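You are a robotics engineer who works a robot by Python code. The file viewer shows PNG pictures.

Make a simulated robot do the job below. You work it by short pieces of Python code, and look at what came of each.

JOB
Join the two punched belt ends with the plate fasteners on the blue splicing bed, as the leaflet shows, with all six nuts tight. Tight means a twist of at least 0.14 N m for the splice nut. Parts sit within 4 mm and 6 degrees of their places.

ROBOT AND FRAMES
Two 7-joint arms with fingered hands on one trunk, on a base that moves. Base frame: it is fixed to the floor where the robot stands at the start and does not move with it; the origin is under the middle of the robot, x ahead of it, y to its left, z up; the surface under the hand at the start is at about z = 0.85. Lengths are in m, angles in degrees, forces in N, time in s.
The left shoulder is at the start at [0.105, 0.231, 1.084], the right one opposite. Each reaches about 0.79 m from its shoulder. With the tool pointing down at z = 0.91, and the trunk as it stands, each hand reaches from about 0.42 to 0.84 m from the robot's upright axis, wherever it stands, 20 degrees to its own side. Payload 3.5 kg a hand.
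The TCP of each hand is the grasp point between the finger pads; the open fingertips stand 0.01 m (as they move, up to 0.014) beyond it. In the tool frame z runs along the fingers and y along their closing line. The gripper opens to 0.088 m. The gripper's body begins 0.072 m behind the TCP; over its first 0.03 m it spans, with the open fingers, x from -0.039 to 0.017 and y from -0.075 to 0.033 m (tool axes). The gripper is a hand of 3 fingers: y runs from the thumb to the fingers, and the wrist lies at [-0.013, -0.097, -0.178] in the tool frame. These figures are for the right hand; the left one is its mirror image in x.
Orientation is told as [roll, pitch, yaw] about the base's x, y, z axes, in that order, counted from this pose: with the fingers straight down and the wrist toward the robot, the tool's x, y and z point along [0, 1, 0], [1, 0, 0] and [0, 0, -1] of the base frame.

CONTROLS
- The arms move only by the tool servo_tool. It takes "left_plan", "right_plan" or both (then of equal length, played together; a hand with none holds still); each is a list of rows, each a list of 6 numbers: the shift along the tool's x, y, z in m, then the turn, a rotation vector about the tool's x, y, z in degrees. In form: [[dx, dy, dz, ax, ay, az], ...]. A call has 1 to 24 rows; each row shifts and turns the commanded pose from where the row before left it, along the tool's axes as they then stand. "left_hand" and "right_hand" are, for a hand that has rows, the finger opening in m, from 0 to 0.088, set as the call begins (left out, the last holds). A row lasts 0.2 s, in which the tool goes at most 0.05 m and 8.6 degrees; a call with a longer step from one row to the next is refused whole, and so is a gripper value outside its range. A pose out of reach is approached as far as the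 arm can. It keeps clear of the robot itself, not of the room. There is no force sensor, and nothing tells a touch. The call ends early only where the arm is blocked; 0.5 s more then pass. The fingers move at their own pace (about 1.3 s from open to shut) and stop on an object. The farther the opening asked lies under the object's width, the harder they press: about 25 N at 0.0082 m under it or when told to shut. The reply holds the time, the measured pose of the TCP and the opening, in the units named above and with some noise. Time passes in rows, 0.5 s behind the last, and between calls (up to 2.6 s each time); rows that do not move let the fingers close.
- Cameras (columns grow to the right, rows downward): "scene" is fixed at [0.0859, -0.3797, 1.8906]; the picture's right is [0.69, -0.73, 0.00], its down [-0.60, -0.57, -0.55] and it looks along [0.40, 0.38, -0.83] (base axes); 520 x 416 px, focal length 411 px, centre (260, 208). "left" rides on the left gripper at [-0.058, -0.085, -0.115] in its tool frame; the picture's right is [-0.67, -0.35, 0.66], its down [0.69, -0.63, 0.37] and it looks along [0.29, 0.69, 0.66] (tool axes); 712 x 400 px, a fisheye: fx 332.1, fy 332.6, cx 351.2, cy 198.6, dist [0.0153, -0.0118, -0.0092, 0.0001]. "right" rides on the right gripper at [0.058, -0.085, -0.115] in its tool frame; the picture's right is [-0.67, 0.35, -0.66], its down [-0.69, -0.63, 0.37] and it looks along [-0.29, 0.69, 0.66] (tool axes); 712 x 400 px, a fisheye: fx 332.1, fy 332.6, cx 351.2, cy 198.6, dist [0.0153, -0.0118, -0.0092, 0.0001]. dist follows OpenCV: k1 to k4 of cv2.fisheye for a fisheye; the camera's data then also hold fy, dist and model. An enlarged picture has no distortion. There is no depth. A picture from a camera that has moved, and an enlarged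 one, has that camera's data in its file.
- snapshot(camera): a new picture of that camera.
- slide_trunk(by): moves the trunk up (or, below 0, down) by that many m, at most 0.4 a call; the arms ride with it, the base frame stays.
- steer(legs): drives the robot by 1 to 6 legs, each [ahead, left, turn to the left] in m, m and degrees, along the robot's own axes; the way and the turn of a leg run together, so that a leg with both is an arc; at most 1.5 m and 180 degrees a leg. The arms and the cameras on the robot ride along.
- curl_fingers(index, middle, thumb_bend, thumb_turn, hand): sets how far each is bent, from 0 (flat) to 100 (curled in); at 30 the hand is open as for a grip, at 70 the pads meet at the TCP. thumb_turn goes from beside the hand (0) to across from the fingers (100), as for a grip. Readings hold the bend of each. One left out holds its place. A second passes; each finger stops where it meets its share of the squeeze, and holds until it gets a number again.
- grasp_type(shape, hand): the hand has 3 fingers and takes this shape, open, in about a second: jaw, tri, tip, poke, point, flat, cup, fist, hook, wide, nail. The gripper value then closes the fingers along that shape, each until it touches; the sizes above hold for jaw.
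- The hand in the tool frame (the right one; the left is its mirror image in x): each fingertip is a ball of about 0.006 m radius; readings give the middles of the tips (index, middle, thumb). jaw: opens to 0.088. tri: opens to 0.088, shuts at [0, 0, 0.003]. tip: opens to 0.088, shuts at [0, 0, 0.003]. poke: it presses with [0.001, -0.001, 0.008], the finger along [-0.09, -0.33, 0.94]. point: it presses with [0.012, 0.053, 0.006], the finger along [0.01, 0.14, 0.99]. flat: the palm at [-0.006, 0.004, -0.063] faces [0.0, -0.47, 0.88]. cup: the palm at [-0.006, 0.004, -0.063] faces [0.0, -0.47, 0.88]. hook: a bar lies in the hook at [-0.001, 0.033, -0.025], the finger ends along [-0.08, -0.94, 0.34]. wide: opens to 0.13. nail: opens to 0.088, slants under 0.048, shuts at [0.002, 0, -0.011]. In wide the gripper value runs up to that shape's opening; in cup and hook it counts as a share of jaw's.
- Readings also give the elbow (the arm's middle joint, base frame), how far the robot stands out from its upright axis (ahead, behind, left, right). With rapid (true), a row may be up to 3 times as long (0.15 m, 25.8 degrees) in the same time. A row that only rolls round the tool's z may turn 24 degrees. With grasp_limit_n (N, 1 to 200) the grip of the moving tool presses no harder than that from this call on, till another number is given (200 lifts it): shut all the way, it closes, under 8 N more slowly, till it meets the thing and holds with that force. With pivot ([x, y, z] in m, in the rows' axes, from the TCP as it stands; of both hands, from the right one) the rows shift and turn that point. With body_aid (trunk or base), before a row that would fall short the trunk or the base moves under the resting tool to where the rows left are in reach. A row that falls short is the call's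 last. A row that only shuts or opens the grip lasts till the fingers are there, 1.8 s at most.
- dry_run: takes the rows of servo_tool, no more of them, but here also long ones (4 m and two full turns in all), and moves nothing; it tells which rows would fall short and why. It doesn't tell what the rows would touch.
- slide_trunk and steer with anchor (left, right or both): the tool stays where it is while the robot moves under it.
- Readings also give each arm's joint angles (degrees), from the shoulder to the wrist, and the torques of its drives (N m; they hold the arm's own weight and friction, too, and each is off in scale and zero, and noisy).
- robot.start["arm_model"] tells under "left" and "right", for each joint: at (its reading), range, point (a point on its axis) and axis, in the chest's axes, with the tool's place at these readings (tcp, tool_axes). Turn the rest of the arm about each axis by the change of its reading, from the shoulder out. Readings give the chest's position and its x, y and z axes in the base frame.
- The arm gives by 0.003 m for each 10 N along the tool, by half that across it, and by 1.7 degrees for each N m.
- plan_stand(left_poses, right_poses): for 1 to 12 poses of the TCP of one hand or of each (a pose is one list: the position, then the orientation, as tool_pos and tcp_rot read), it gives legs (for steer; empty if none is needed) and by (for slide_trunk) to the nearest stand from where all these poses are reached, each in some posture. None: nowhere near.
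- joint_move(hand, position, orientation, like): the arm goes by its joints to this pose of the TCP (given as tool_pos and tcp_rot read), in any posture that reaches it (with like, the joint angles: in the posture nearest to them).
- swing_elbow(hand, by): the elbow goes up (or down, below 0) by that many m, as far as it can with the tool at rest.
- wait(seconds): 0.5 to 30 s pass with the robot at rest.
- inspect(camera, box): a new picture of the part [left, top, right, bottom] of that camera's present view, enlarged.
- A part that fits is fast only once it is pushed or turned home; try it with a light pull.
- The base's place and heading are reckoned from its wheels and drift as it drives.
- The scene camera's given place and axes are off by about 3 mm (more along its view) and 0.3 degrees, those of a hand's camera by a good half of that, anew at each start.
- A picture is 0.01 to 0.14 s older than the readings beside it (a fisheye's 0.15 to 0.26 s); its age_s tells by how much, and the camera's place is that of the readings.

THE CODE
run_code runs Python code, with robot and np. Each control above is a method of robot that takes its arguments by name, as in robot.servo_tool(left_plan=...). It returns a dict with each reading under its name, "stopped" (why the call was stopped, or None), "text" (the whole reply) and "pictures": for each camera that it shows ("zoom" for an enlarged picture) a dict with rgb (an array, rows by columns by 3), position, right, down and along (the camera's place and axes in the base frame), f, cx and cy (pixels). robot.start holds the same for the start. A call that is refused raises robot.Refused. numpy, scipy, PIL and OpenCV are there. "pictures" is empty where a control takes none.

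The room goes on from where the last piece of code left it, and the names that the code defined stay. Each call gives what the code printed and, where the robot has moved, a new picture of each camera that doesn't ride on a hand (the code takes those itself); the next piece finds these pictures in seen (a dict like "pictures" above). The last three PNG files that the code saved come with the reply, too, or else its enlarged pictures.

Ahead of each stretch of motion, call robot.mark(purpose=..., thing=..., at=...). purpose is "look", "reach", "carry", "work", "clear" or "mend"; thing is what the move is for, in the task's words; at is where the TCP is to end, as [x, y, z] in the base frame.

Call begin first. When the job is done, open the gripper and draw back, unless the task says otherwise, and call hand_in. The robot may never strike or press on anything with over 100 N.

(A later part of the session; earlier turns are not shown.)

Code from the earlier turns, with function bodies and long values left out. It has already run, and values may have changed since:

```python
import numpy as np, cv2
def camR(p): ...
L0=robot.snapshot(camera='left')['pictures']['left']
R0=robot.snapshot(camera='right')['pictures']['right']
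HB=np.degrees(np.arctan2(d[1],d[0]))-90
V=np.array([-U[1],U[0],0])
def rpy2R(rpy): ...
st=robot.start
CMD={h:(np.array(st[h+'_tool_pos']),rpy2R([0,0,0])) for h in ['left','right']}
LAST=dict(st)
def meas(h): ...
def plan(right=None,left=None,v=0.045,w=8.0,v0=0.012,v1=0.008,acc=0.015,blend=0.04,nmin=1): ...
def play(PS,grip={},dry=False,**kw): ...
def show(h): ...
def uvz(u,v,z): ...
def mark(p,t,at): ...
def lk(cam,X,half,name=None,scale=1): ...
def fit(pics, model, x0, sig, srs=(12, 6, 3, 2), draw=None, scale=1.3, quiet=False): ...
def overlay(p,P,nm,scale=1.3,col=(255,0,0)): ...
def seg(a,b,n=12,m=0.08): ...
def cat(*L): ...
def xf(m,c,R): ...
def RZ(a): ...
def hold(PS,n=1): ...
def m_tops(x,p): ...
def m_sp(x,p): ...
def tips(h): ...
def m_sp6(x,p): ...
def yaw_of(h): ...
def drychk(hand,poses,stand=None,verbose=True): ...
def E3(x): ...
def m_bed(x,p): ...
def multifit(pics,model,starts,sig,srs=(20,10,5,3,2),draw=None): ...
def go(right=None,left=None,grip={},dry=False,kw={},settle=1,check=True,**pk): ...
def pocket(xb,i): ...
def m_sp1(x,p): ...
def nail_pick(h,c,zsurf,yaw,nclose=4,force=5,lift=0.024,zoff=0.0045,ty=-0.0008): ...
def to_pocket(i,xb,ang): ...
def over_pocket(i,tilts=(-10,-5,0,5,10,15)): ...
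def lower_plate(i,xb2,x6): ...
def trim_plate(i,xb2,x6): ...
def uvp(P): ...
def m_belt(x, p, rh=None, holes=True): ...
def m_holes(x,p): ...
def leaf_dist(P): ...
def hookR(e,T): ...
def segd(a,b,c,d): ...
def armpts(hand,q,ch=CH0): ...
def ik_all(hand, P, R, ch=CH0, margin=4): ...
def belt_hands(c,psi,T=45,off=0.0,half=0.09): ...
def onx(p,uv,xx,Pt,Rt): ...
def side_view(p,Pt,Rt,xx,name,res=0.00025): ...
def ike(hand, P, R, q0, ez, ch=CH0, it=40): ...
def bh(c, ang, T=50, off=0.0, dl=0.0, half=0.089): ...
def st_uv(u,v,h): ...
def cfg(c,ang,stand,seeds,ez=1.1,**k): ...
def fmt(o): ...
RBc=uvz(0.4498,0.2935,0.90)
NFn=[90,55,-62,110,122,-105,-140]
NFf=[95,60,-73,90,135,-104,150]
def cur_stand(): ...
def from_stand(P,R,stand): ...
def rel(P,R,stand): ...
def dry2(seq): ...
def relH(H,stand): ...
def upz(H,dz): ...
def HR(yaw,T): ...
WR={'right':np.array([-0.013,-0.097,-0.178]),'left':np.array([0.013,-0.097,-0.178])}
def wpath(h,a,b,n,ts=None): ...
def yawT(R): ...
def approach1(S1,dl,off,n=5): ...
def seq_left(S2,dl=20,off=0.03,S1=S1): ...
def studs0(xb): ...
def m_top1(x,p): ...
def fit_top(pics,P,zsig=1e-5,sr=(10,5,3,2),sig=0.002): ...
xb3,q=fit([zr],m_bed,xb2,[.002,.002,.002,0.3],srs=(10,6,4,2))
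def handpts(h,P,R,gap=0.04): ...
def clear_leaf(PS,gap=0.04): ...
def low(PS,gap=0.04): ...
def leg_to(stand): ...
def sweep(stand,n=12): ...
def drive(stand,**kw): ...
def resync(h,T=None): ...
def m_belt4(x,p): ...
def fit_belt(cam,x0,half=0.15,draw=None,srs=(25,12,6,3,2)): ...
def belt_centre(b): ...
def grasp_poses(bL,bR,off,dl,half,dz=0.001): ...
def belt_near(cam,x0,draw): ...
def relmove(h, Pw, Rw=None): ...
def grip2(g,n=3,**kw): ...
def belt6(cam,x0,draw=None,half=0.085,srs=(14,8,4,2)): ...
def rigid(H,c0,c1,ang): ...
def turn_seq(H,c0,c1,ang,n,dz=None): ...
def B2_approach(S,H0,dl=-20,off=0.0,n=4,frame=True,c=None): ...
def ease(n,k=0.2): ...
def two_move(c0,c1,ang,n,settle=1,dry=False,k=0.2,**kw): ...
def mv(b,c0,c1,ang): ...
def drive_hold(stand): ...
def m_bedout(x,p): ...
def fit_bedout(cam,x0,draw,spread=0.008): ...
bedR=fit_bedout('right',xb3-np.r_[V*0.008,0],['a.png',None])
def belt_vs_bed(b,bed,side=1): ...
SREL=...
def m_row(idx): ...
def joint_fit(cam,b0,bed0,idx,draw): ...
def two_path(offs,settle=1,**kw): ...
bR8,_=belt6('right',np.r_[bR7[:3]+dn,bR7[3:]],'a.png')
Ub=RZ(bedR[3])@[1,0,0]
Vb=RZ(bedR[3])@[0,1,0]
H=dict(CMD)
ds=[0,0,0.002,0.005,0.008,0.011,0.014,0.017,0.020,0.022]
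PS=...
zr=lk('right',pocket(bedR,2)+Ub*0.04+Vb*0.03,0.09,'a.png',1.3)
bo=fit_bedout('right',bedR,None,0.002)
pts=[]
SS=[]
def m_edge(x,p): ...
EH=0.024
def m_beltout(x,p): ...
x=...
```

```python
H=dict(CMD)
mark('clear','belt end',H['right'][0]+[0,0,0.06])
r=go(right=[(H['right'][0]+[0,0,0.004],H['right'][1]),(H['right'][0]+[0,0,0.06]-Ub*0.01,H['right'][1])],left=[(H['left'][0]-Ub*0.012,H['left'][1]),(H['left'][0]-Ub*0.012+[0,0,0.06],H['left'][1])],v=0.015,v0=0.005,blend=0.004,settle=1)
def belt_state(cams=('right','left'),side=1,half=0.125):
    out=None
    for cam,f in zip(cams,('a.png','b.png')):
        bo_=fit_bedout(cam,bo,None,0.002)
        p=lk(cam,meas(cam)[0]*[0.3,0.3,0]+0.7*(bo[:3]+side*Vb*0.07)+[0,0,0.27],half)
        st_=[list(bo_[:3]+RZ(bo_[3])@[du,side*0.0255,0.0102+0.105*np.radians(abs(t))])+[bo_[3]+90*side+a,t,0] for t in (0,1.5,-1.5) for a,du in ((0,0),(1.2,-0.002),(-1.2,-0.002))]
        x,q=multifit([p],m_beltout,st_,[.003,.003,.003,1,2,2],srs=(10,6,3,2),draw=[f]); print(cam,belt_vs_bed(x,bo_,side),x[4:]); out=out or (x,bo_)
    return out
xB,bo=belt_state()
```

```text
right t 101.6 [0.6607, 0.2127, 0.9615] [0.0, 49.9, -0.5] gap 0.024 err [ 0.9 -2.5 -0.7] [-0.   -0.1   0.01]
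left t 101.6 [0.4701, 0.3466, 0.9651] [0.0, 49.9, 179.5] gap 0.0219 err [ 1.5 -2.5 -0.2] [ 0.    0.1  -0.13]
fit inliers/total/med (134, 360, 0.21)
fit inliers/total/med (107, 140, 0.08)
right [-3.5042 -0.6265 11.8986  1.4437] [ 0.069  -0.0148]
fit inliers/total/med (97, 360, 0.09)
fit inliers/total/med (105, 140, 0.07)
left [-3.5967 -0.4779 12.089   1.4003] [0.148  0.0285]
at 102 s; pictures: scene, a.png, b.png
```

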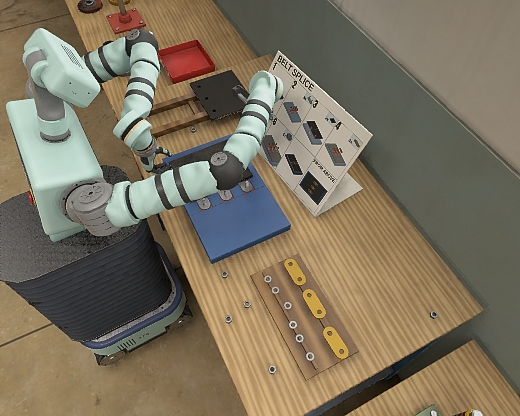

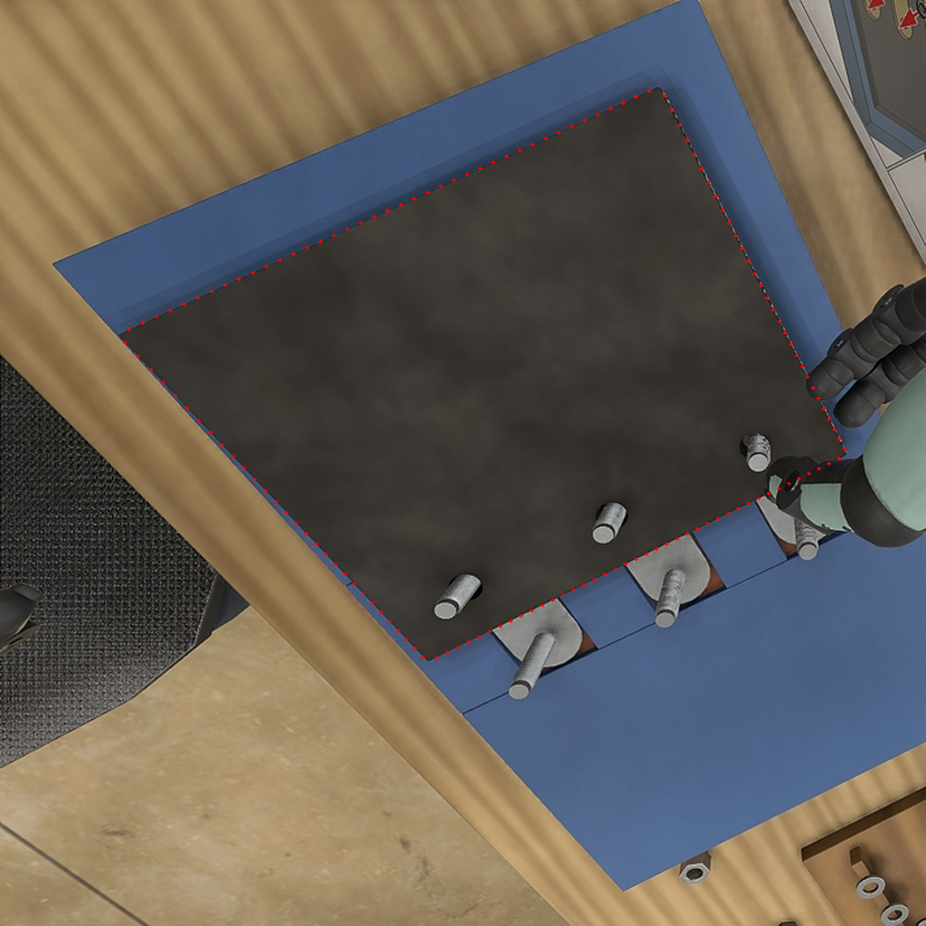

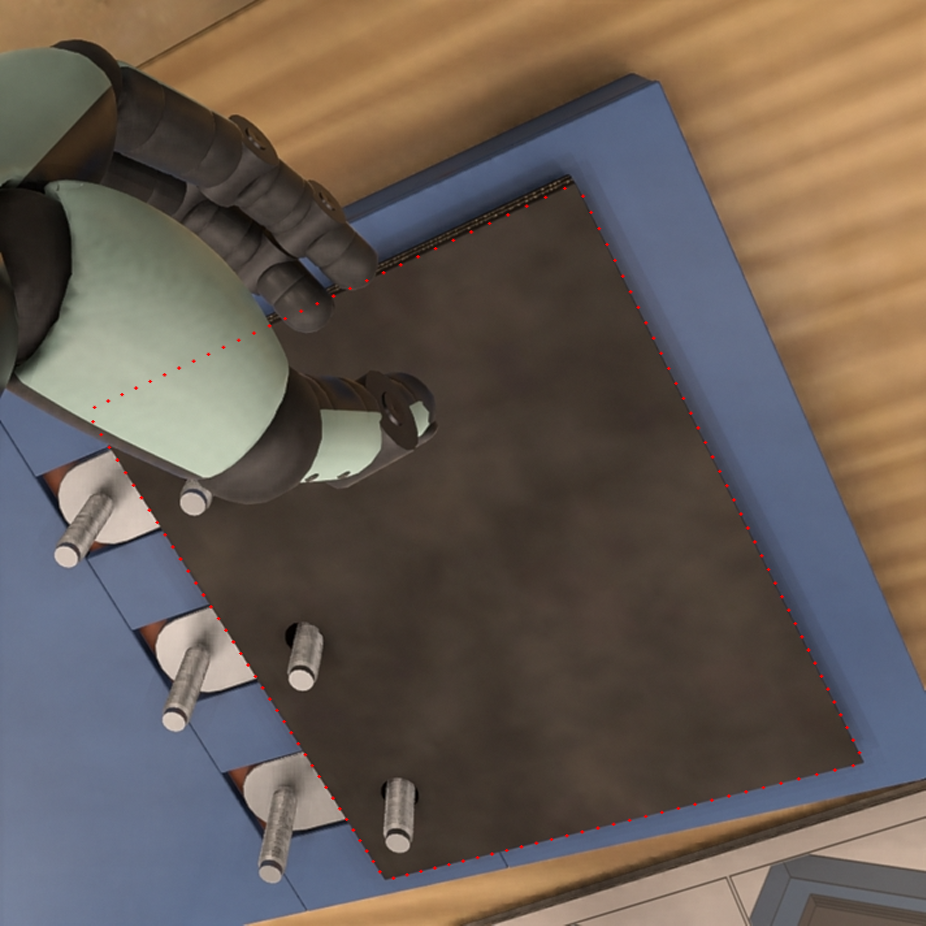

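```python
boL=fit_bedout('left',bo,None,0.002)
def belt_out(cam,bo_,x0=None,side=1,draw=None,half=0.125):
    p=lk(cam,meas(cam)[0]*[0.3,0.3,0]+0.7*(bo_[:3]+side*Vb*0.07)+[0,0,0.27],half)
    st_=[x0] if x0 is not None else []
    st_+=[list(bo_[:3]+RZ(bo_[3])@[du,side*0.025,0.012])+[bo_[3]+90*side+a,0,0] for a,du in ((0,0),(1.2,-0.002),(-1.2,-0.002),(1.2,0.002),(-1.2,0.002))]
    x,q=multifit([p],m_beltout,st_,[.003,.003,.003,1,2,2],srs=(10,6,3,2),draw=[draw]); 
    c=RZ(-bo_[3])@(x[:3]+E3(x)@[0.061,0,0]-bo_[:3]); print(cam,'holes',(RZ(-bo_[3])@(x[:3]-bo_[:3])*1000).round(1),'centre',(c*1000).round(1),'ang',round((x[3]-bo_[3]-90*side+180)%360-180,2),'tilt',x[4:].round(2)); return x
xL=belt_out('left',boL)
t=(tips('left')-xL[:3])@E3(xL); print((t*1000).round(1))
P0,R_=CMD['left']; Rb=RZ(xL[3])
dz=(boL[2]+0.008)-tips('left')[1][2]
a=P0+Rb@[0,0.118-t[1][1],0]; b=P0+Rb@[0,0.105+0.0065-0.0038-t[1][1],0]+[0,0,dz]
mark('work','belt end',b)
r=go(left=[(a+[0,0,dz],R_)],v=0.02,v1=0.003,acc=0.008,settle=0)
r=go(left=[(b,R_)],v=0.003,settle=2)
boL=fit_bedout('left',boL,None,0.001); xL=belt_out('left',boL,draw='a.png'); print((((tips('left')-xL[:3])@E3(xL))*1000).round(1))
```

```text
fit inliers/total/med (100, 360, 0.08)
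fit inliers/total/med (108, 140, 0.07)
left holes [-2.8 24.8 12.2] centre [-4.3 85.8 12.1] ang 1.41 tilt [0.16 0.02]
[[ 97.7 128.   59.7]
 [ 83.5 123.5  59.5]
 [ 99.1 104.8  87.1]]
left t 102.8 [0.4746, 0.345, 0.9016] [0.0, 49.9, 179.5] gap 0.0219 err [ 0.8 -2.3  0.4] [ 0.    0.1  -0.13]
left t 104.1 [0.4803, 0.3427, 0.9027] [0.2, 49.4, 179.5] gap 0.0233 err [-3.3 -1.3  1.5] [-0.12  0.6  -0.28]
fit inliers/total/med (86, 360, 0.1)
fit inliers/total/med (120, 140, 0.09)
left holes [-2.4 25.  11.8] centre [-3.9 86.  11.7] ang 1.43 tilt [0.04 0.12]
[[ 98.  115.8  -3.1]
 [ 84.1 112.2  -2.7]
 [ 99.4  92.4  24.1]]
at 104 s; pictures: scene, a.png
```

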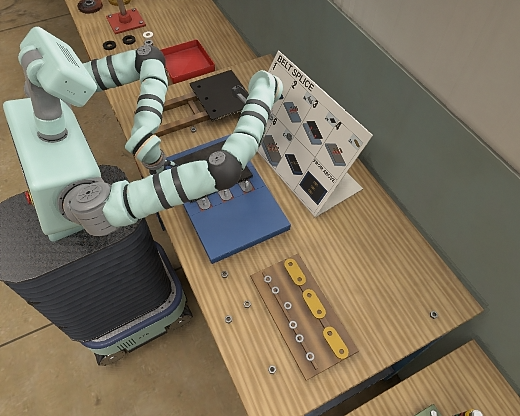

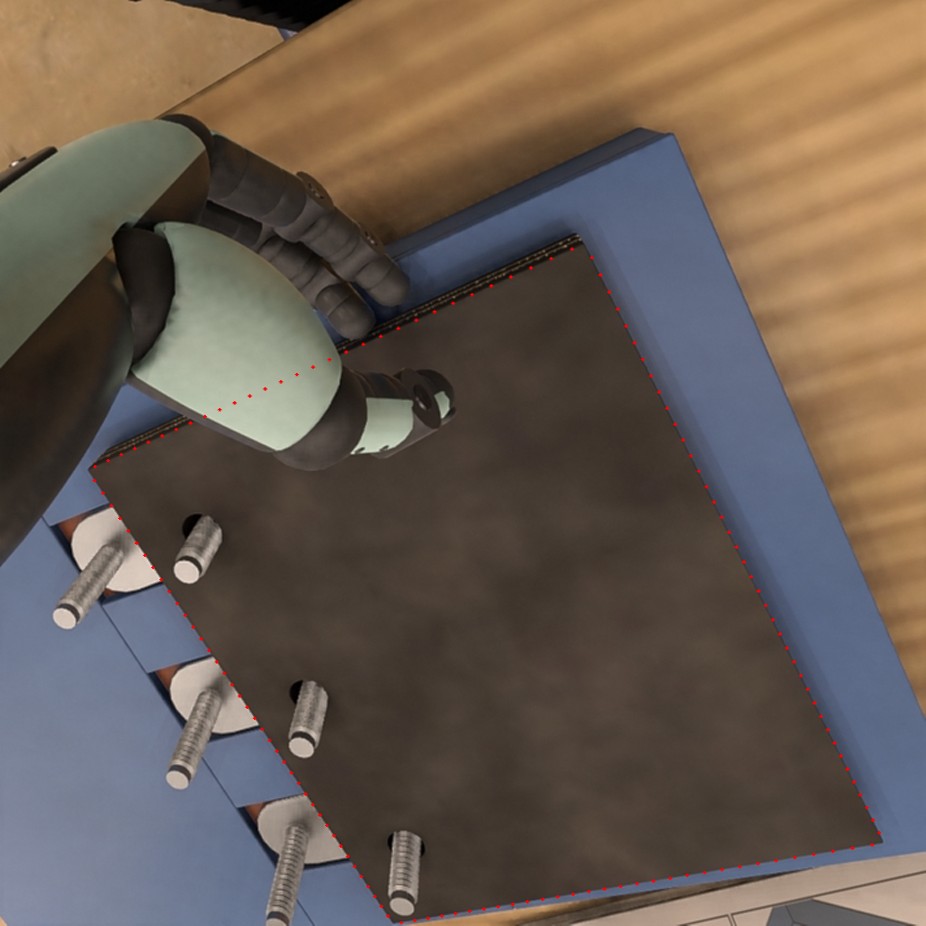

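```python
G=bo[:3]-xb3[:3]  # reading frame minus true frame
tl=tips('left')[1]
zs=lk('scene',tl-G+[0,0,0.01],0.05,'a.png',2)
zl=lk('left',tl,0.04,'b.png',1.3)
zr=lk('right',tl,0.06,'c.png',1.3)
print(LAST['left_joint torques'],LAST['left_bend'],LAST['left_fingertips'])
```

```text
[10.94, 5.85, 4.37, -3.93, -1.52, -1.17, -0.06] [60.0, 61.0, 59.0, 100.0] [[-0.0057, 0.0169, 0.0029], [0.0086, 0.0172, 0.002], [0.0002, -0.0185, 0.0025]]
at 104 s; pictures: a.png, b.png, c.png
```

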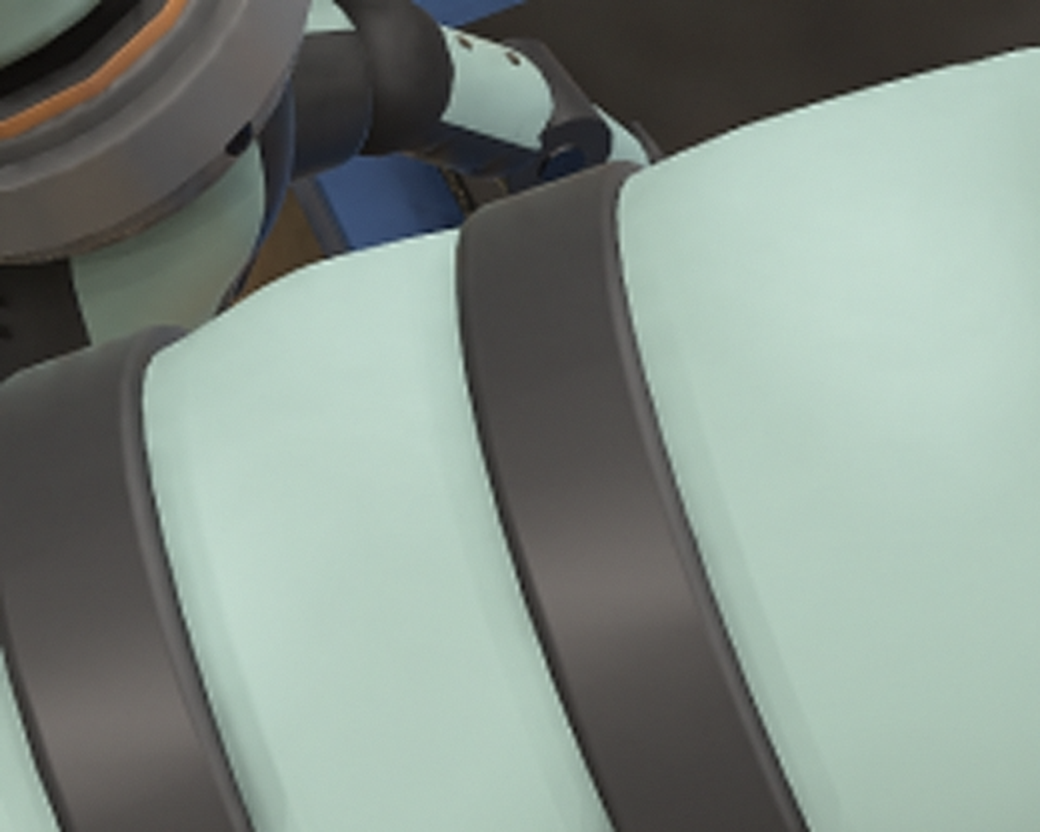

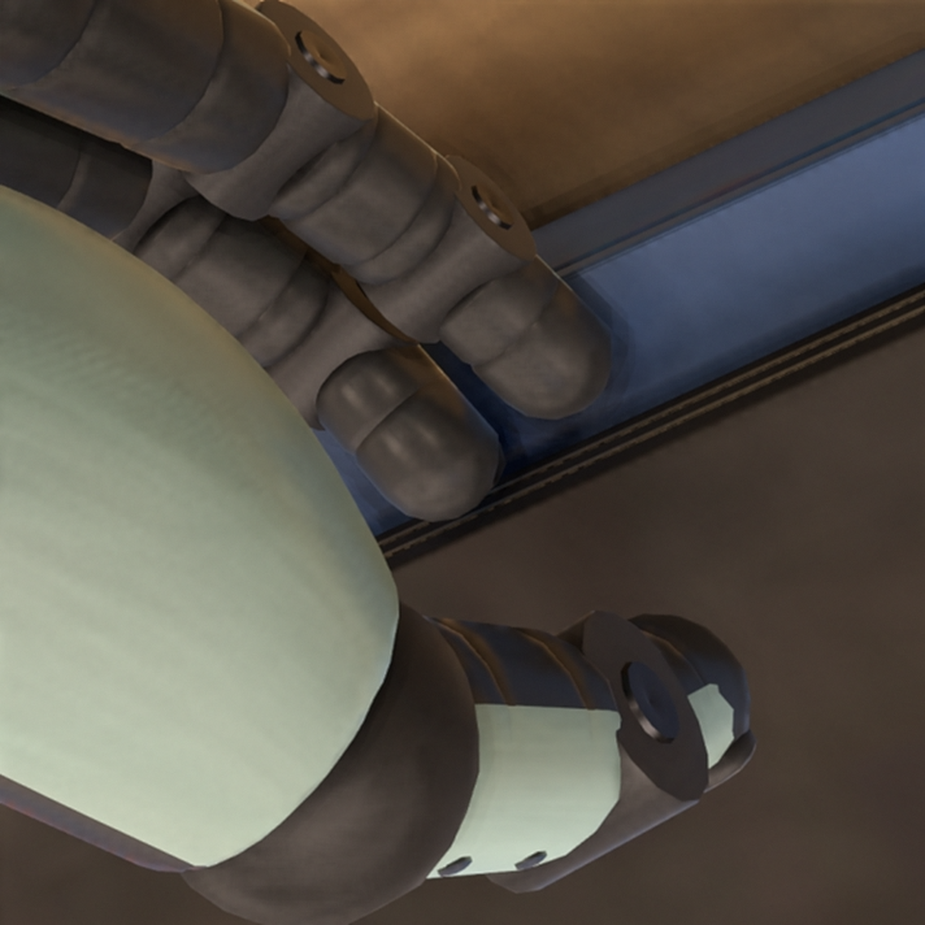

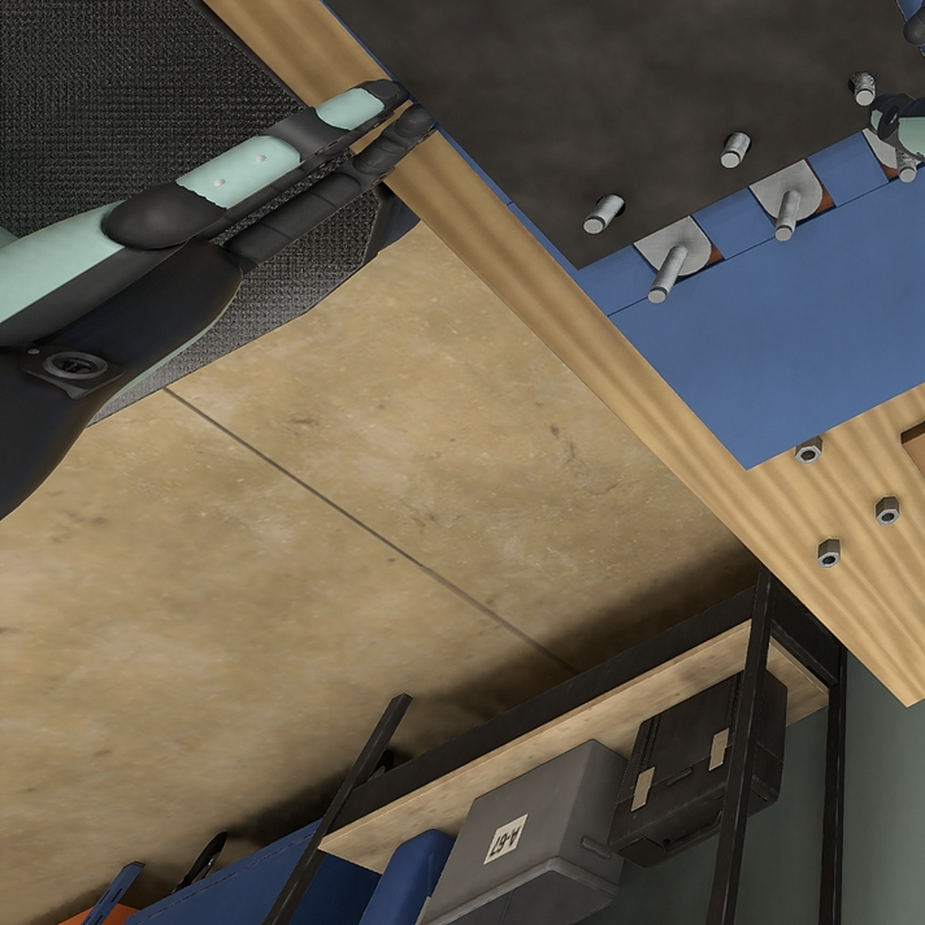

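```python
P0,R_=CMD['left']
r=go(left=[(P0+[0,0,0.002],R_)],v=0.001,settle=2)
print(LAST['left_joint torques'])
boL=fit_bedout('left',boL,None,0.001); xL=belt_out('left',boL,draw='a.png'); print((((tips('left')-xL[:3])@E3(xL))*1000).round(1))
```

```text
left t 105.2 [0.4809, 0.3423, 0.9048] [0.0, 49.3, 179.3] gap 0.023 err [-2.7 -1.7  1.6] [ 0.01  0.7  -0.33]
[12.0, 5.63, 5.07, -4.16, -1.78, -1.28, -0.05]
fit inliers/total/med (95, 360, 0.09)
fit inliers/total/med (117, 140, 0.1)
left holes [-2.1 24.9 12. ] centre [-3.6 85.9 11.9] ang 1.42 tilt [0.07 0.09]
[[ 97.7 117.4  -0.6]
 [ 83.3 113.   -2.7]
 [ 99.1  94.   26.5]]
at 105 s; pictures: scene, a.png
```

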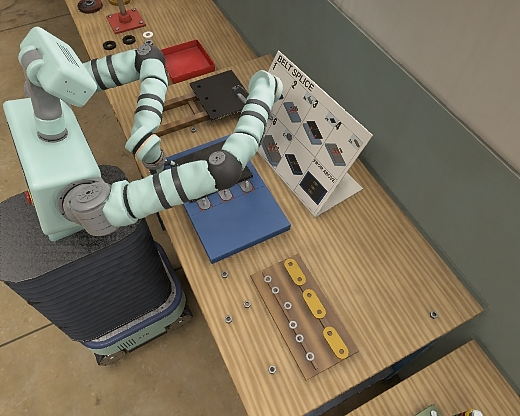

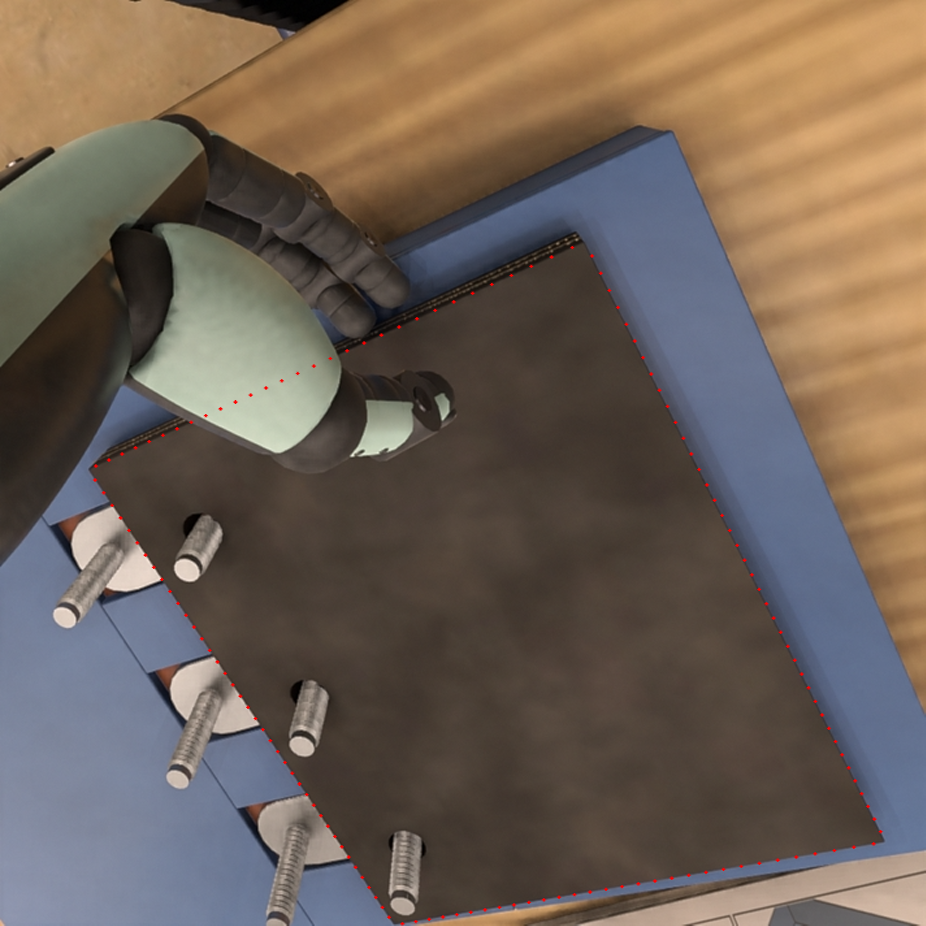

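```python
P0,R_=CMD['left']
r=go(left=[(P0+Ub*0.003+[0,0,0.001],R_)],v=0.0012,settle=2)
print(LAST['left_joint torques'],LAST['left_fingertips'])
boL=fit_bedout('left',boL,None,0.001); xL=belt_out('left',boL,draw='a.png'); print((((tips('left')-xL[:3])@E3(xL))*1000).round(1))
```

```text
left t 106.7 [0.4818, 0.3425, 0.9048] [-0.2, 49.1, 178.9] gap 0.0229 err [-4.6 -0.5  0.6] [ 0.14  0.9  -0.58]
[12.13, 6.22, 5.21, -5.26, -2.27, -1.65, -0.07] [[-0.0057, 0.0169, 0.0029], [0.01, 0.0179, 0.0041], [0.0002, -0.0185, 0.0025]]
fit inliers/total/med (64, 360, 0.12)
fit inliers/total/med (105, 140, 0.09)
left holes [ 3.5 25.5 10.6] centre [ 2.2 86.5 10.4] ang 1.15 tilt [0.12 0.12]
[[ 97.5 122.5  -0.9]
 [ 82.6 117.5  -2.4]
 [ 98.8  99.   26.2]]
at 107 s; pictures: scene, a.png
```

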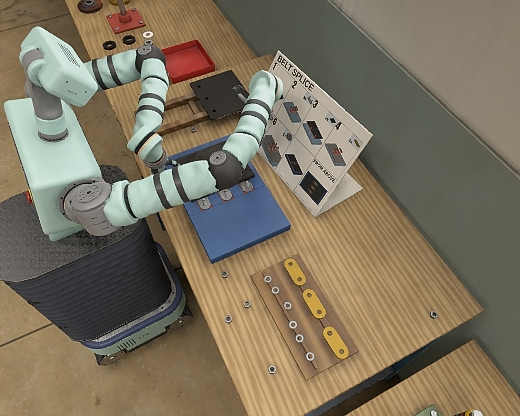

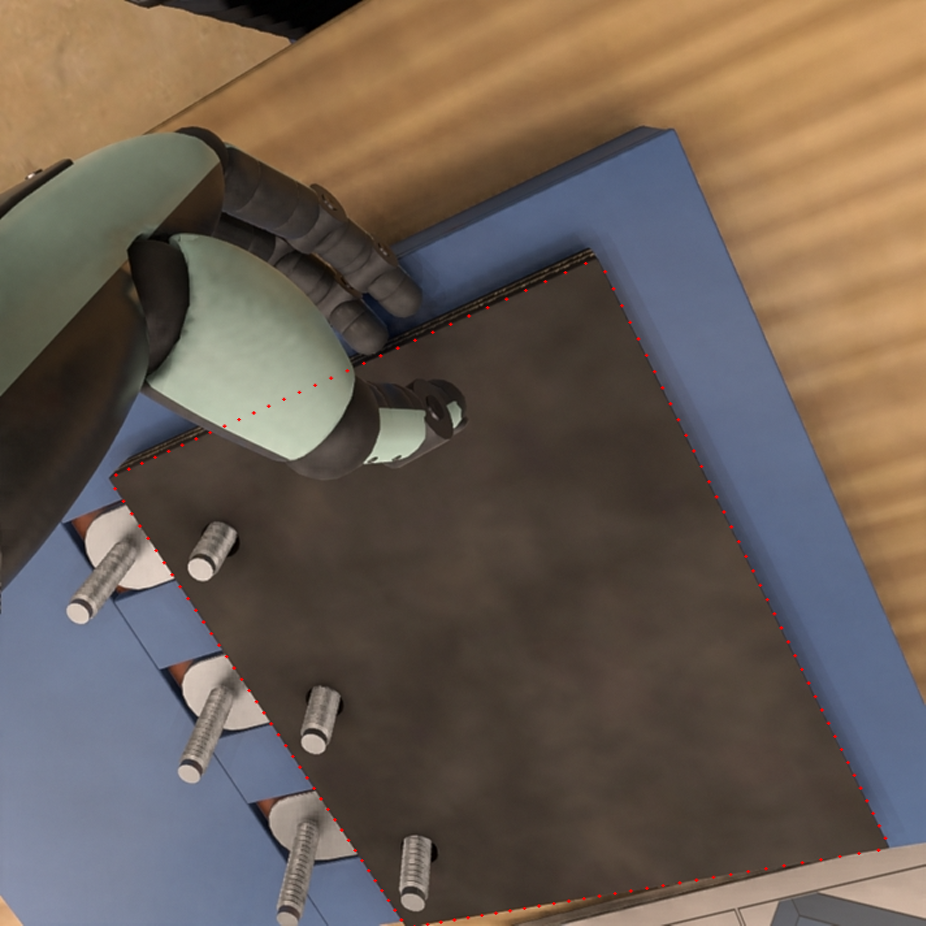

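```python
p=lk('left',tips('left')[1],0.05)
overlay(p,np.vstack([m_beltout(xL,p)[0],tips('left'),m_bedout(boL,p)[0]]),'a.png')
boR=fit_bedout('right',bo,['c.png',None],0.001); xR=belt_out('right',boR,draw='b.png'); print(boR,bo,boL)
```

```text
fit inliers/total/med (149, 360, 0.13)
fit inliers/total/med (112, 140, 0.09)
right holes [ 2.8 24.  12. ] centre [ 1.8 85.  12.1] ang 0.92 tilt [-0.06 -0.06]
[  0.5454   0.1977   0.879  -20.0591] [  0.5459   0.1974   0.8787 -20.0565] [  0.5456   0.1938   0.8804 -19.9719]
at 107 s; pictures: a.png, c.png, b.png
```

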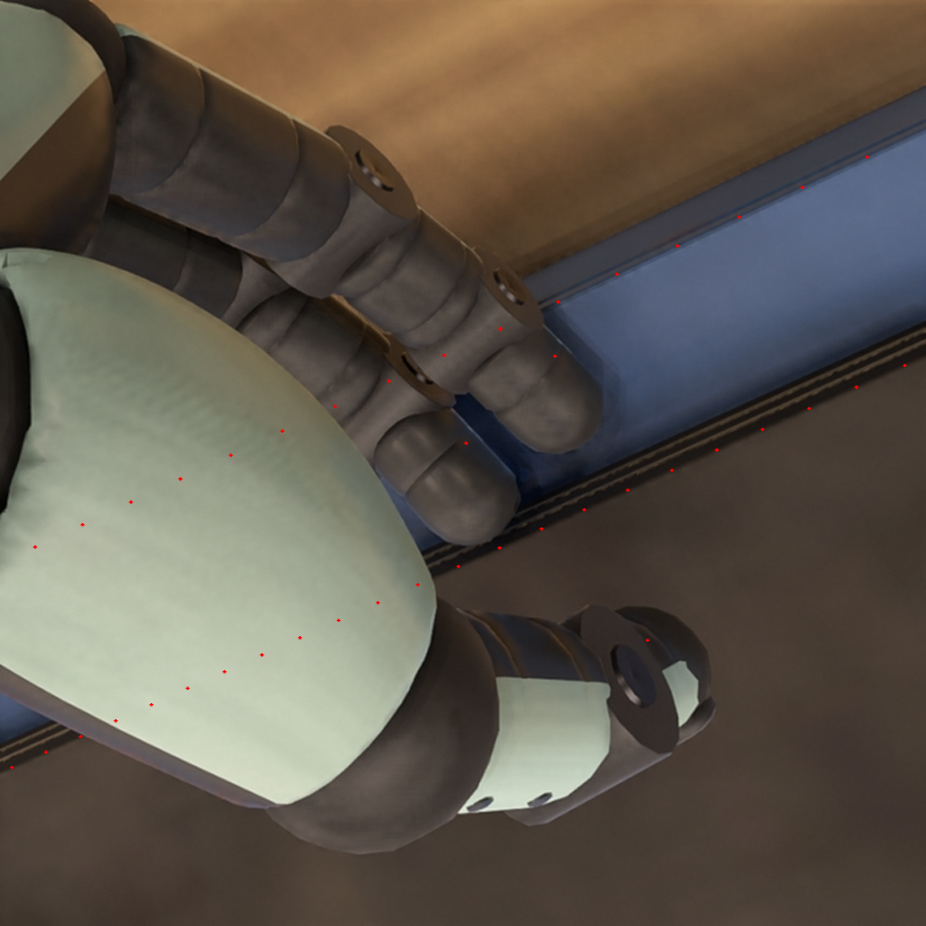

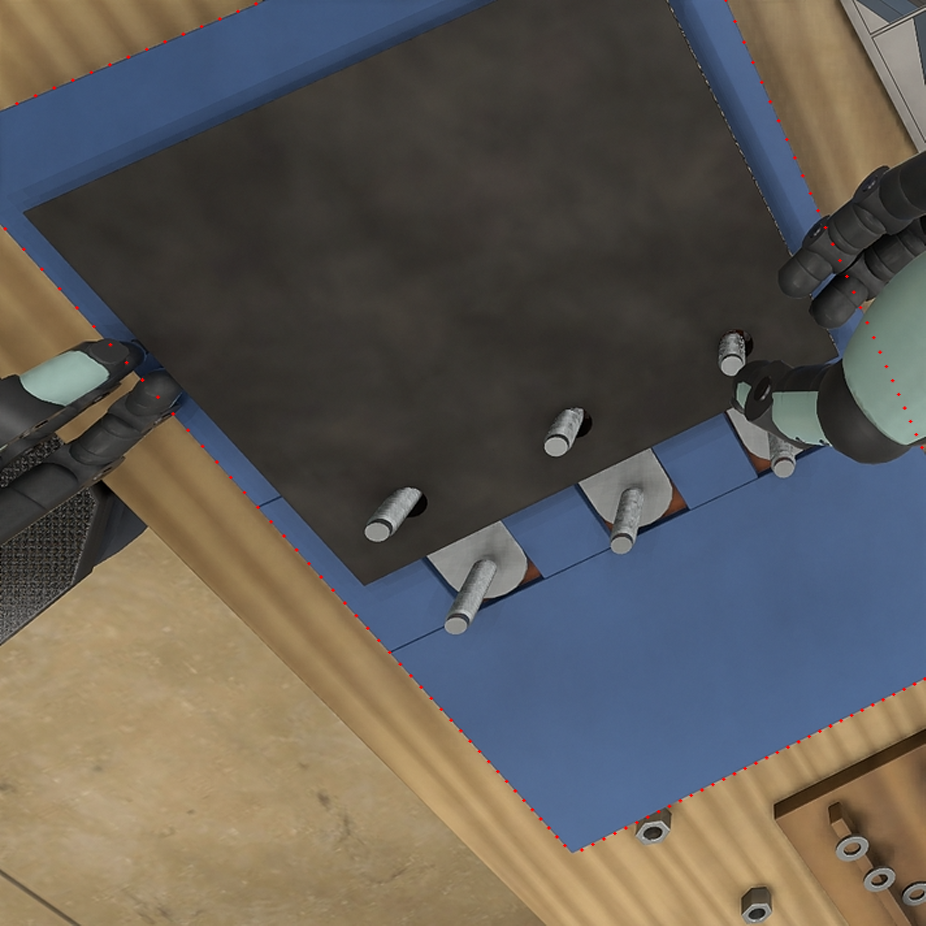

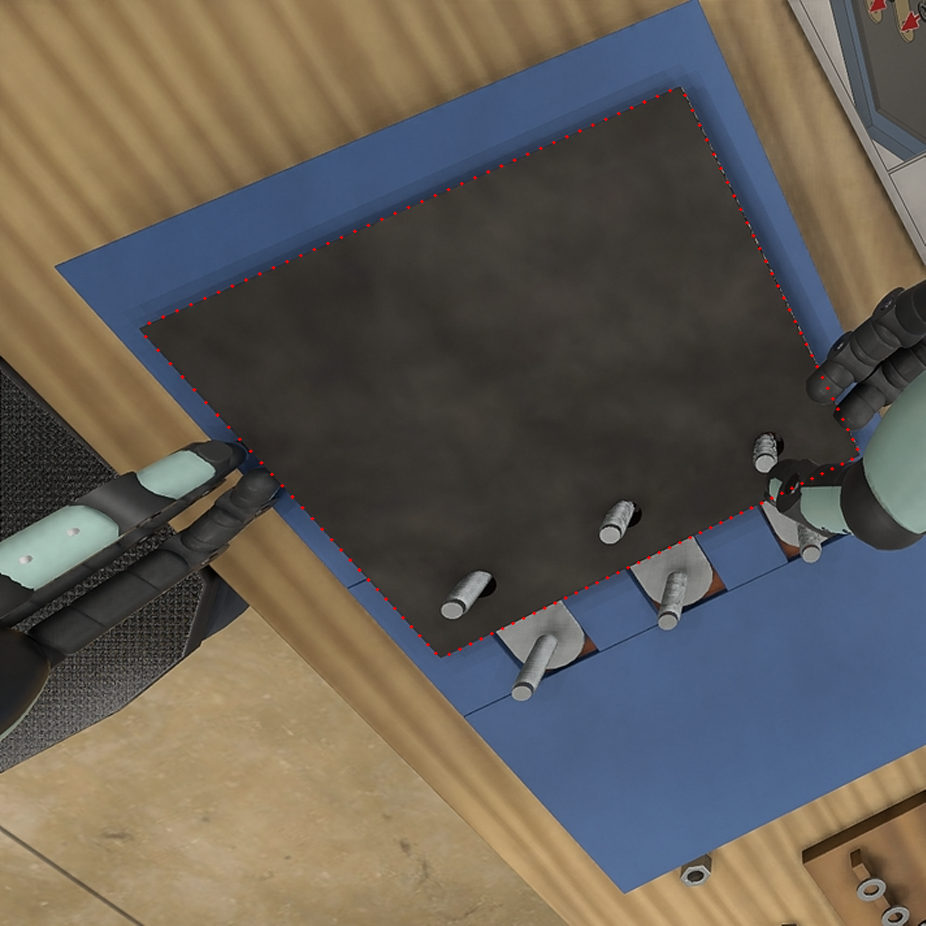

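```python
MOUNT={}
for h,p in (('left',L0),('right',R0)):
    P,R=np.array(st[h+'_tool_pos']),rpy2R(st[h+'_tcp_rot']); MOUNT[h]=(R.T@(p['position']-P),R.T@camR(p))
print(MOUNT)
def tool_now(h):
    p=robot.snapshot(camera=h)['pictures'][h]; R=camR(p)@MOUNT[h][1].T; return p['position']-R@MOUNT[h][0],R
for h in CMD: print(h,tool_now(h)[0],meas(h)[0],CMD[h][0])
def tips(h):
    P,R=tool_now(h); return P+np.array(LAST[h+'_fingertips'])@R.T
# frame shift of the readings against the first survey
def upd_frame(bo_):
    global GA,GT
    GA=bo_[3]-xb3[3]; GT=bo_[:3]-RZ(GA)@xb3[:3]; GT[2]=0
def W(P): return RZ(GA)@np.array(P)+GT
upd_frame((boR+boL)/2); print(GA,GT)
_ld=leaf_dist
def leaf_dist(P): return _ld((np.atleast_2d(P)-GT)@RZ(GA))
c2=W(uvz(0.62,0.769,0.881))
pk=upz(bh(c2,HB+GA,off=0.0,dl=-20,half=0.117),0.075)
def wvia(h,a,b,vias,n,f=lambda t:t):
    (P0,y0,T0),(P1,y1,T1)=a,b; w=[np.array(P0)+HR(y0,T0)@WR[h]]+[np.array(v) for v in vias]+[np.array(P1)+HR(y1,T1)@WR[h]]; out=[]
    for t in np.linspace(0,1,n+1)[1:]:
        q=list(w)
        while len(q)>1: q=[a_+(b_-a_)*t for a_,b_ in zip(q,q[1:])]
        R=HR(y0+(y1-y0)*f(t),T0+(T1-T0)*t); out.append((q[0]-R@WR[h],R))
    return out
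Pl=CMD['left'][0]-Ub*0.012+[0,0,0.055]
yl=yawT(pk['left'][1])[0]+360; yr=yawT(pk['right'][1])[0]%360
L=[(CMD['left'][0]-Ub*0.012+[0,0,0.003],CMD['left'][1]),(Pl,CMD['left'][1])]+wvia('left',(Pl,yawT(CMD['left'][1])[0]%360,50),(pk['left'][0],yl,50),[W(uvz(0.36,0.85,1.2))],14)
R=wvia('right',(CMD['right'][0],yawT(CMD['right'][1])[0],50),(pk['right'][0],yr,50),[W(uvz(0.42,0.36,1.22)),W(uvz(0.42,0.5,1.22))],16)
PS=hold(plan(R,L,w=14,blend=0.006),1); print(len(PS['left']),clear_leaf(PS,0.038),low(PS))
def hh(PS): return min((np.linalg.norm(handpts('left',*a)[0][:,None]-handpts('right',*b)[0][None],axis=2)-handpts('left',*a)[1][:,None]-handpts('right',*b)[1][None]).min() for a,b in zip(PS['left'],PS['right']))
print(hh(PS)); play(PS,dry=True);
G2=bh(c2,HB+GA,off=0.0,dl=-20,half=0.117); print(clear_leaf({h:[G2[h],pk[h]] for h in G2},0.038))
```

```text
{'left': (array([-0.0601, -0.085 , -0.1149]), array([[-0.6687,  0.6861,  0.2865],
       [-0.3469, -0.6287,  0.696 ],
       [ 0.6577,  0.366 ,  0.6584]])), 'right': (array([ 0.0573, -0.0856, -0.1154]), array([[-0.6688, -0.686 , -0.2865],
       [ 0.3492, -0.6301,  0.6936],
       [-0.6563,  0.3638,  0.661 ]]))}
left [0.4857 0.3377 0.9042] [0.4818 0.3425 0.9048] [0.4864 0.343  0.9042]
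right [0.6602 0.2134 0.9621] [0.6592 0.2146 0.9637] [0.6598 0.2152 0.9622]
-0.07105491301245337 [-0.0064 -0.0057  0.    ]
22 {'right': 0.035, 'left': 0.247} {'right': 0.927, 'left': 0.887}
0.11016372888243958
22 rows: ['every row is in reach']
{'left': 0.26, 'right': 0.0}
at 107 s; pictures: scene
```

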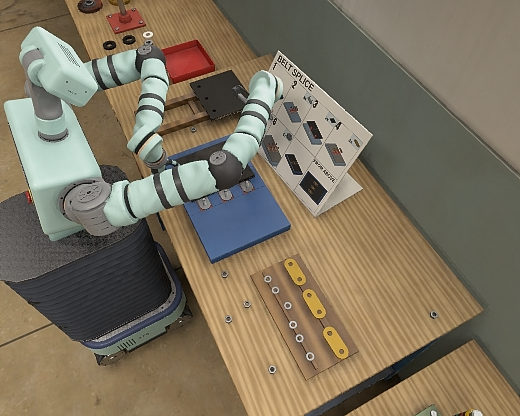

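```python
for off,dl,T in [(0,-20,50),(0.02,-20,50),(0.03,-20,50),(0.02,-10,50),(0.03,-10,50),(0.0,0,50),(0.02,0,50),(0.03,0,50),(0.02,-10,45)]:
    G2=bh(c2,HB+GA,off=off,dl=dl,half=0.117,T=T); P,r_=handpts('right',*G2['right'],0.038); d=leaf_dist(P)-r_
    print(off,dl,T,d.argmin(),d.min().round(3),np.sort(d)[1].round(3),fmt(cfg(c2,HB+GA,cur_stand(),dict(left=NFf,right=NFn),dl=dl,off=off,T=T,ez=1.04)))
def seq_right(off,dl,s3,T=50):
    pk=upz(bh(c2,HB+GA,off=off,dl=dl,half=0.117,T=T),0.075); yl=yawT(pk['left'][1])[0]+360; yr=yawT(pk['right'][1])[0]%360
    L=wvia('left',(Pl,yawT(CMD['left'][1])[0]%360,50),(pk['left'][0],yl,T),[W(uvz(0.36,0.85,1.2))],6)
    R=wvia('right',(CMD['right'][0],yawT(CMD['right'][1])[0],50),(pk['right'][0],yr,T),[W(uvz(0.42,0.36,1.22)),W(uvz(0.42,0.5,1.22))],6)
    s=[dict(left=(Pl,CMD['left'][1]),right=CMD['right'])]+[dict(left=a,right=b) for a,b in zip(L,R)]
    H=bh(c2,HB+GA,off=off,dl=dl,half=0.091,T=T); s+=[bh(c2,HB+GA,off=off,dl=dl,half=0.117,T=T),H,upz(H,0.065)]
    S3=st_uv(*s3); c1,_=rel(RBc+[0,0,0.046],np.eye(3),S3); ang=(HB-90-S3[2]+cur_stand()[2])-HB
    s+=turn_seq(s[-1],c2+[0,0,0.065],c1,ang,5); s.append(upz(s[-1],-0.05)); s.append(upz(relH(bh(RBc,HB-90,off=off,dl=dl,half=0.125,T=T),S3),0.0)); s.append(upz(s[-1],0.06))
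    return s
for off,dl in [(0.02,-10),(0.03,-10),(0.02,0),(0.03,-20)]:
    for s3 in [(0.0,0.22,0),(0.0,0.3,-10)]:
        print(off,dl,s3,dry2(seq_right(off,dl,s3)))
```

```text
0 -20 50 3 0.0 0.01 l   83   51  -47   48  129 -124  124 | r   96   15  -58   54  108 -102 -158
0.02 -20 50 3 0.016 0.027 l   86   43  -38   34  120 -128  119 | r   96   18  -60   62  110 -101 -153
0.03 -20 50 3 0.025 0.035 l   88   31    3   23   80 -137  114 | r   96   19  -61   66  110 -101 -151
0.02 -10 50 3 0.009 0.018 l   84   48  -45   44  125 -121  130 | r   96   17  -59   59  112 -102 -166
0.03 -10 50 3 0.018 0.027 l   85   44  -40   37  120 -124  128 | r   96   19  -60   63  112 -102 -163
0.0 0 50 12 -0.005 -0.003 l   80   57  -49   61  128 -114  144 | r   97   12  -53   44  111 -106 -184
0.02 0 50 3 0.003 0.012 l   82   52  -48   52  126 -116  141 | r   96   16  -58   54  114 -104 -178
0.03 0 50 3 0.011 0.021 l   83   49  -46   46  124 -117  139 | r   96   18  -59   59  115 -103 -175
0.02 -10 45 3 0.011 0.018 l   84   49  -46   48  122 -122  134 | r   97   13  -56   53  112 -111 -163
0.02 -10 (0.0, 0.22, 0) ['every row is in reach']
0.02 -10 (0.0, 0.3, -10) ['every row is in reach']
0.03 -10 (0.0, 0.22, 0) ['every row is in reach']
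0.03 -10 (0.0, 0.3, -10) ['every row is in reach']
0.02 0 (0.0, 0.22, 0) ['right hand would fall short: row 9 (row 9: joint 7 at its end (1 is at the shoulder); short by 0.005 m and 0.0 degrees; the last pose is in reach with the trunk moved by -0.05 m; with body_aid the robot looks for a place from which the rows are in reach)']
0.02 0 (0.0, 0.3, -10) ['right hand would fall short: row 9 (row 9: joint 7 at its end (1 is at the shoulder); short by 0.005 m and 0.0 degrees; the last pose is in reach with the trunk moved by 0.1 m; with body_aid the robot looks for a place from which the rows are in reach)']
0.03 -20 (0.0, 0.22, 0) ['left hand would fall short: row 7, 8, 9, 10, 11, 12, 17, 18 (row 7: joint 5 at its end (1 is at the shoulder); short by 0.018 m and 5.0 degrees; another posture of the arm reaches the last pose; with body_aid the robot looks for a place from which the rows are in reach)', 'right hand would fall short: row 17 (row 17: the arm would meet the other arm; short by 0.025 m and 0.0 degrees; the last pose is in reach with the trunk moved by 0.3 m; with body_aid the robot looks for a place from which the rows are in reach)']
0.03 -20 (0.0, 0.3, -10) ['left hand would fall short: row 7, 8, 9, 10, 11 (row 7: joint 5 at its end (1 is at the shoulder); short by 0.018 m and 5.0 degrees; another posture of the arm reaches the last pose; with body_aid the robot looks for a place from which the rows are in reach)']
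at 107 s; pictures: scene
```

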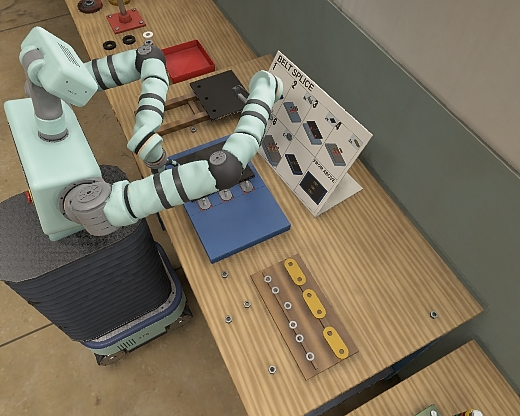

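```python
def bh2(c,ang,half,cL=None,aL=None):
    return {'left':bh(c if cL is None else cL,ang if aL is None else aL,off=0.025,dl=-8,half=half)['left'],'right':bh(c,ang,off=0.03,dl=-15,half=half)['right']}
pk=upz(bh2(c2,HB+GA,0.107),0.06)
yl=yawT(pk['left'][1])[0]+360; yr=yawT(pk['right'][1])[0]%360
L=[(CMD['left'][0]-Ub*0.014+[0,0,0.002],CMD['left'][1]),(Pl,CMD['left'][1])]+wvia('left',(Pl,yawT(CMD['left'][1])[0]%360,50),(pk['left'][0],yl,50),[W(uvz(0.36,0.85,1.2))],14)
R=wvia('right',(CMD['right'][0],yawT(CMD['right'][1])[0],50),(pk['right'][0],yr,50),[W(uvz(0.42,0.36,1.24)),W(uvz(0.42,0.55,1.24))],16)
PS=hold(plan(R,L,w=14,blend=0.006,v0=0.006),1); print(len(PS['left']),clear_leaf(PS,0.038),low({h:PS[h][3:] for h in PS}),hh(PS))
print([uvp(P).tolist() for P,_ in PS['left'][:5]])
t=play(PS,dry=True)['text']
G2=bh2(c2,HB+GA,0.107); print(clear_leaf({h:[G2[h]] for h in G2},0.038))
```

```text
23 {'right': 0.052, 'left': 0.235} {'right': 0.912, 'left': 0.912} 0.10909572687306929
[[0.3275, 0.4885, 0.9076], [0.327, 0.4885, 0.935], [0.3281, 0.5077, 0.961], [0.3283, 0.5518, 0.9652], [0.3271, 0.596, 0.9691]]
23 rows: ['every row is in reach']
{'left': 0.248, 'right': 0.025}
at 107 s; pictures: scene
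```

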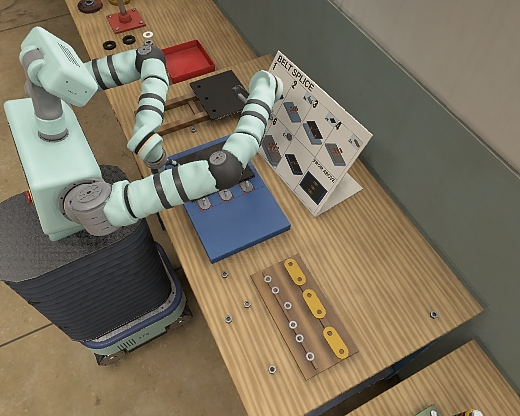

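```python
mark('clear','belt end',Pl)
r=go(left=L[:2],v=0.025,v0=0.005,v1=0.02,blend=0.005,settle=0)
mark('reach','belt end',bh2(c2,HB+GA,0.091)['right'][0])
PS=hold(plan(R,L[2:],w=14,blend=0.006),2); print(len(PS['left']),clear_leaf(PS,0.038),low(PS),hh(PS))
assert 'short' not in play(PS,dry=True)['text']
r=play(PS,{'left':0.038,'right':0.038},rapid=True); show('left'); show('right'); print(LAST['left_joint angles'],LAST['right_joint angles'],LAST['chest position'])
def belt_centre(b): return np.array(b[:3])+RZ(b[3])@[0.085-EH,0,-0.006]
b2=np.r_[W(uvz(0.559,0.77,0.887)),HB+GA]
bR,pR=fit_belt('right',b2,half=0.1,draw='a.png'); bL,pL=fit_belt('left',b2,half=0.1,draw='b.png'); print(bR,bL,b2)
zs=lk('scene',pocket(xb3,2)+V*0.04,0.16,'c.png',2)
```

```text
left t 108.3 [0.4777, 0.3439, 0.9573] [0.0, 49.8, 179.7] gap 0.0225 err [ 2.6 -3.2 -1.9] [0.   0.2  0.07]
22 {'right': 0.052, 'left': 0.235} {'right': 0.912, 'left': 0.912} 0.12180111183837339
22 rows: ['every row is in reach']
left t 113.7 [0.9039, 0.5901, 0.9391] [0.4, 49.9, 61.6] gap 0.0372 err [ 4.  -6.  -1.9] [ 0.21  0.18 -0.66]
right t 113.7 [0.776, 0.4109, 0.9413] [-0.4, 49.9, -125.3] gap 0.0386 err [ 1.2 -3.   0.3] [0.07 0.27 0.05]
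[105.2, 52.9, -92.0, 35.8, 157.1, -111.2, 118.8] [89.7, 13.7, -34.8, 68.2, 110.2, -132.8, -143.8] [0.2278, 0.494, 1.0698]
fit inliers/total/med (96, 160, 0.36)
fit inliers/total/med (105, 160, 0.23)
[  0.7816   0.5231   0.8857 -20.1972] [  0.7804   0.5255   0.8875 -20.0136] [  0.7827   0.526    0.887  -20.0475]
at 114 s; pictures: scene, a.png, b.png, c.png
```

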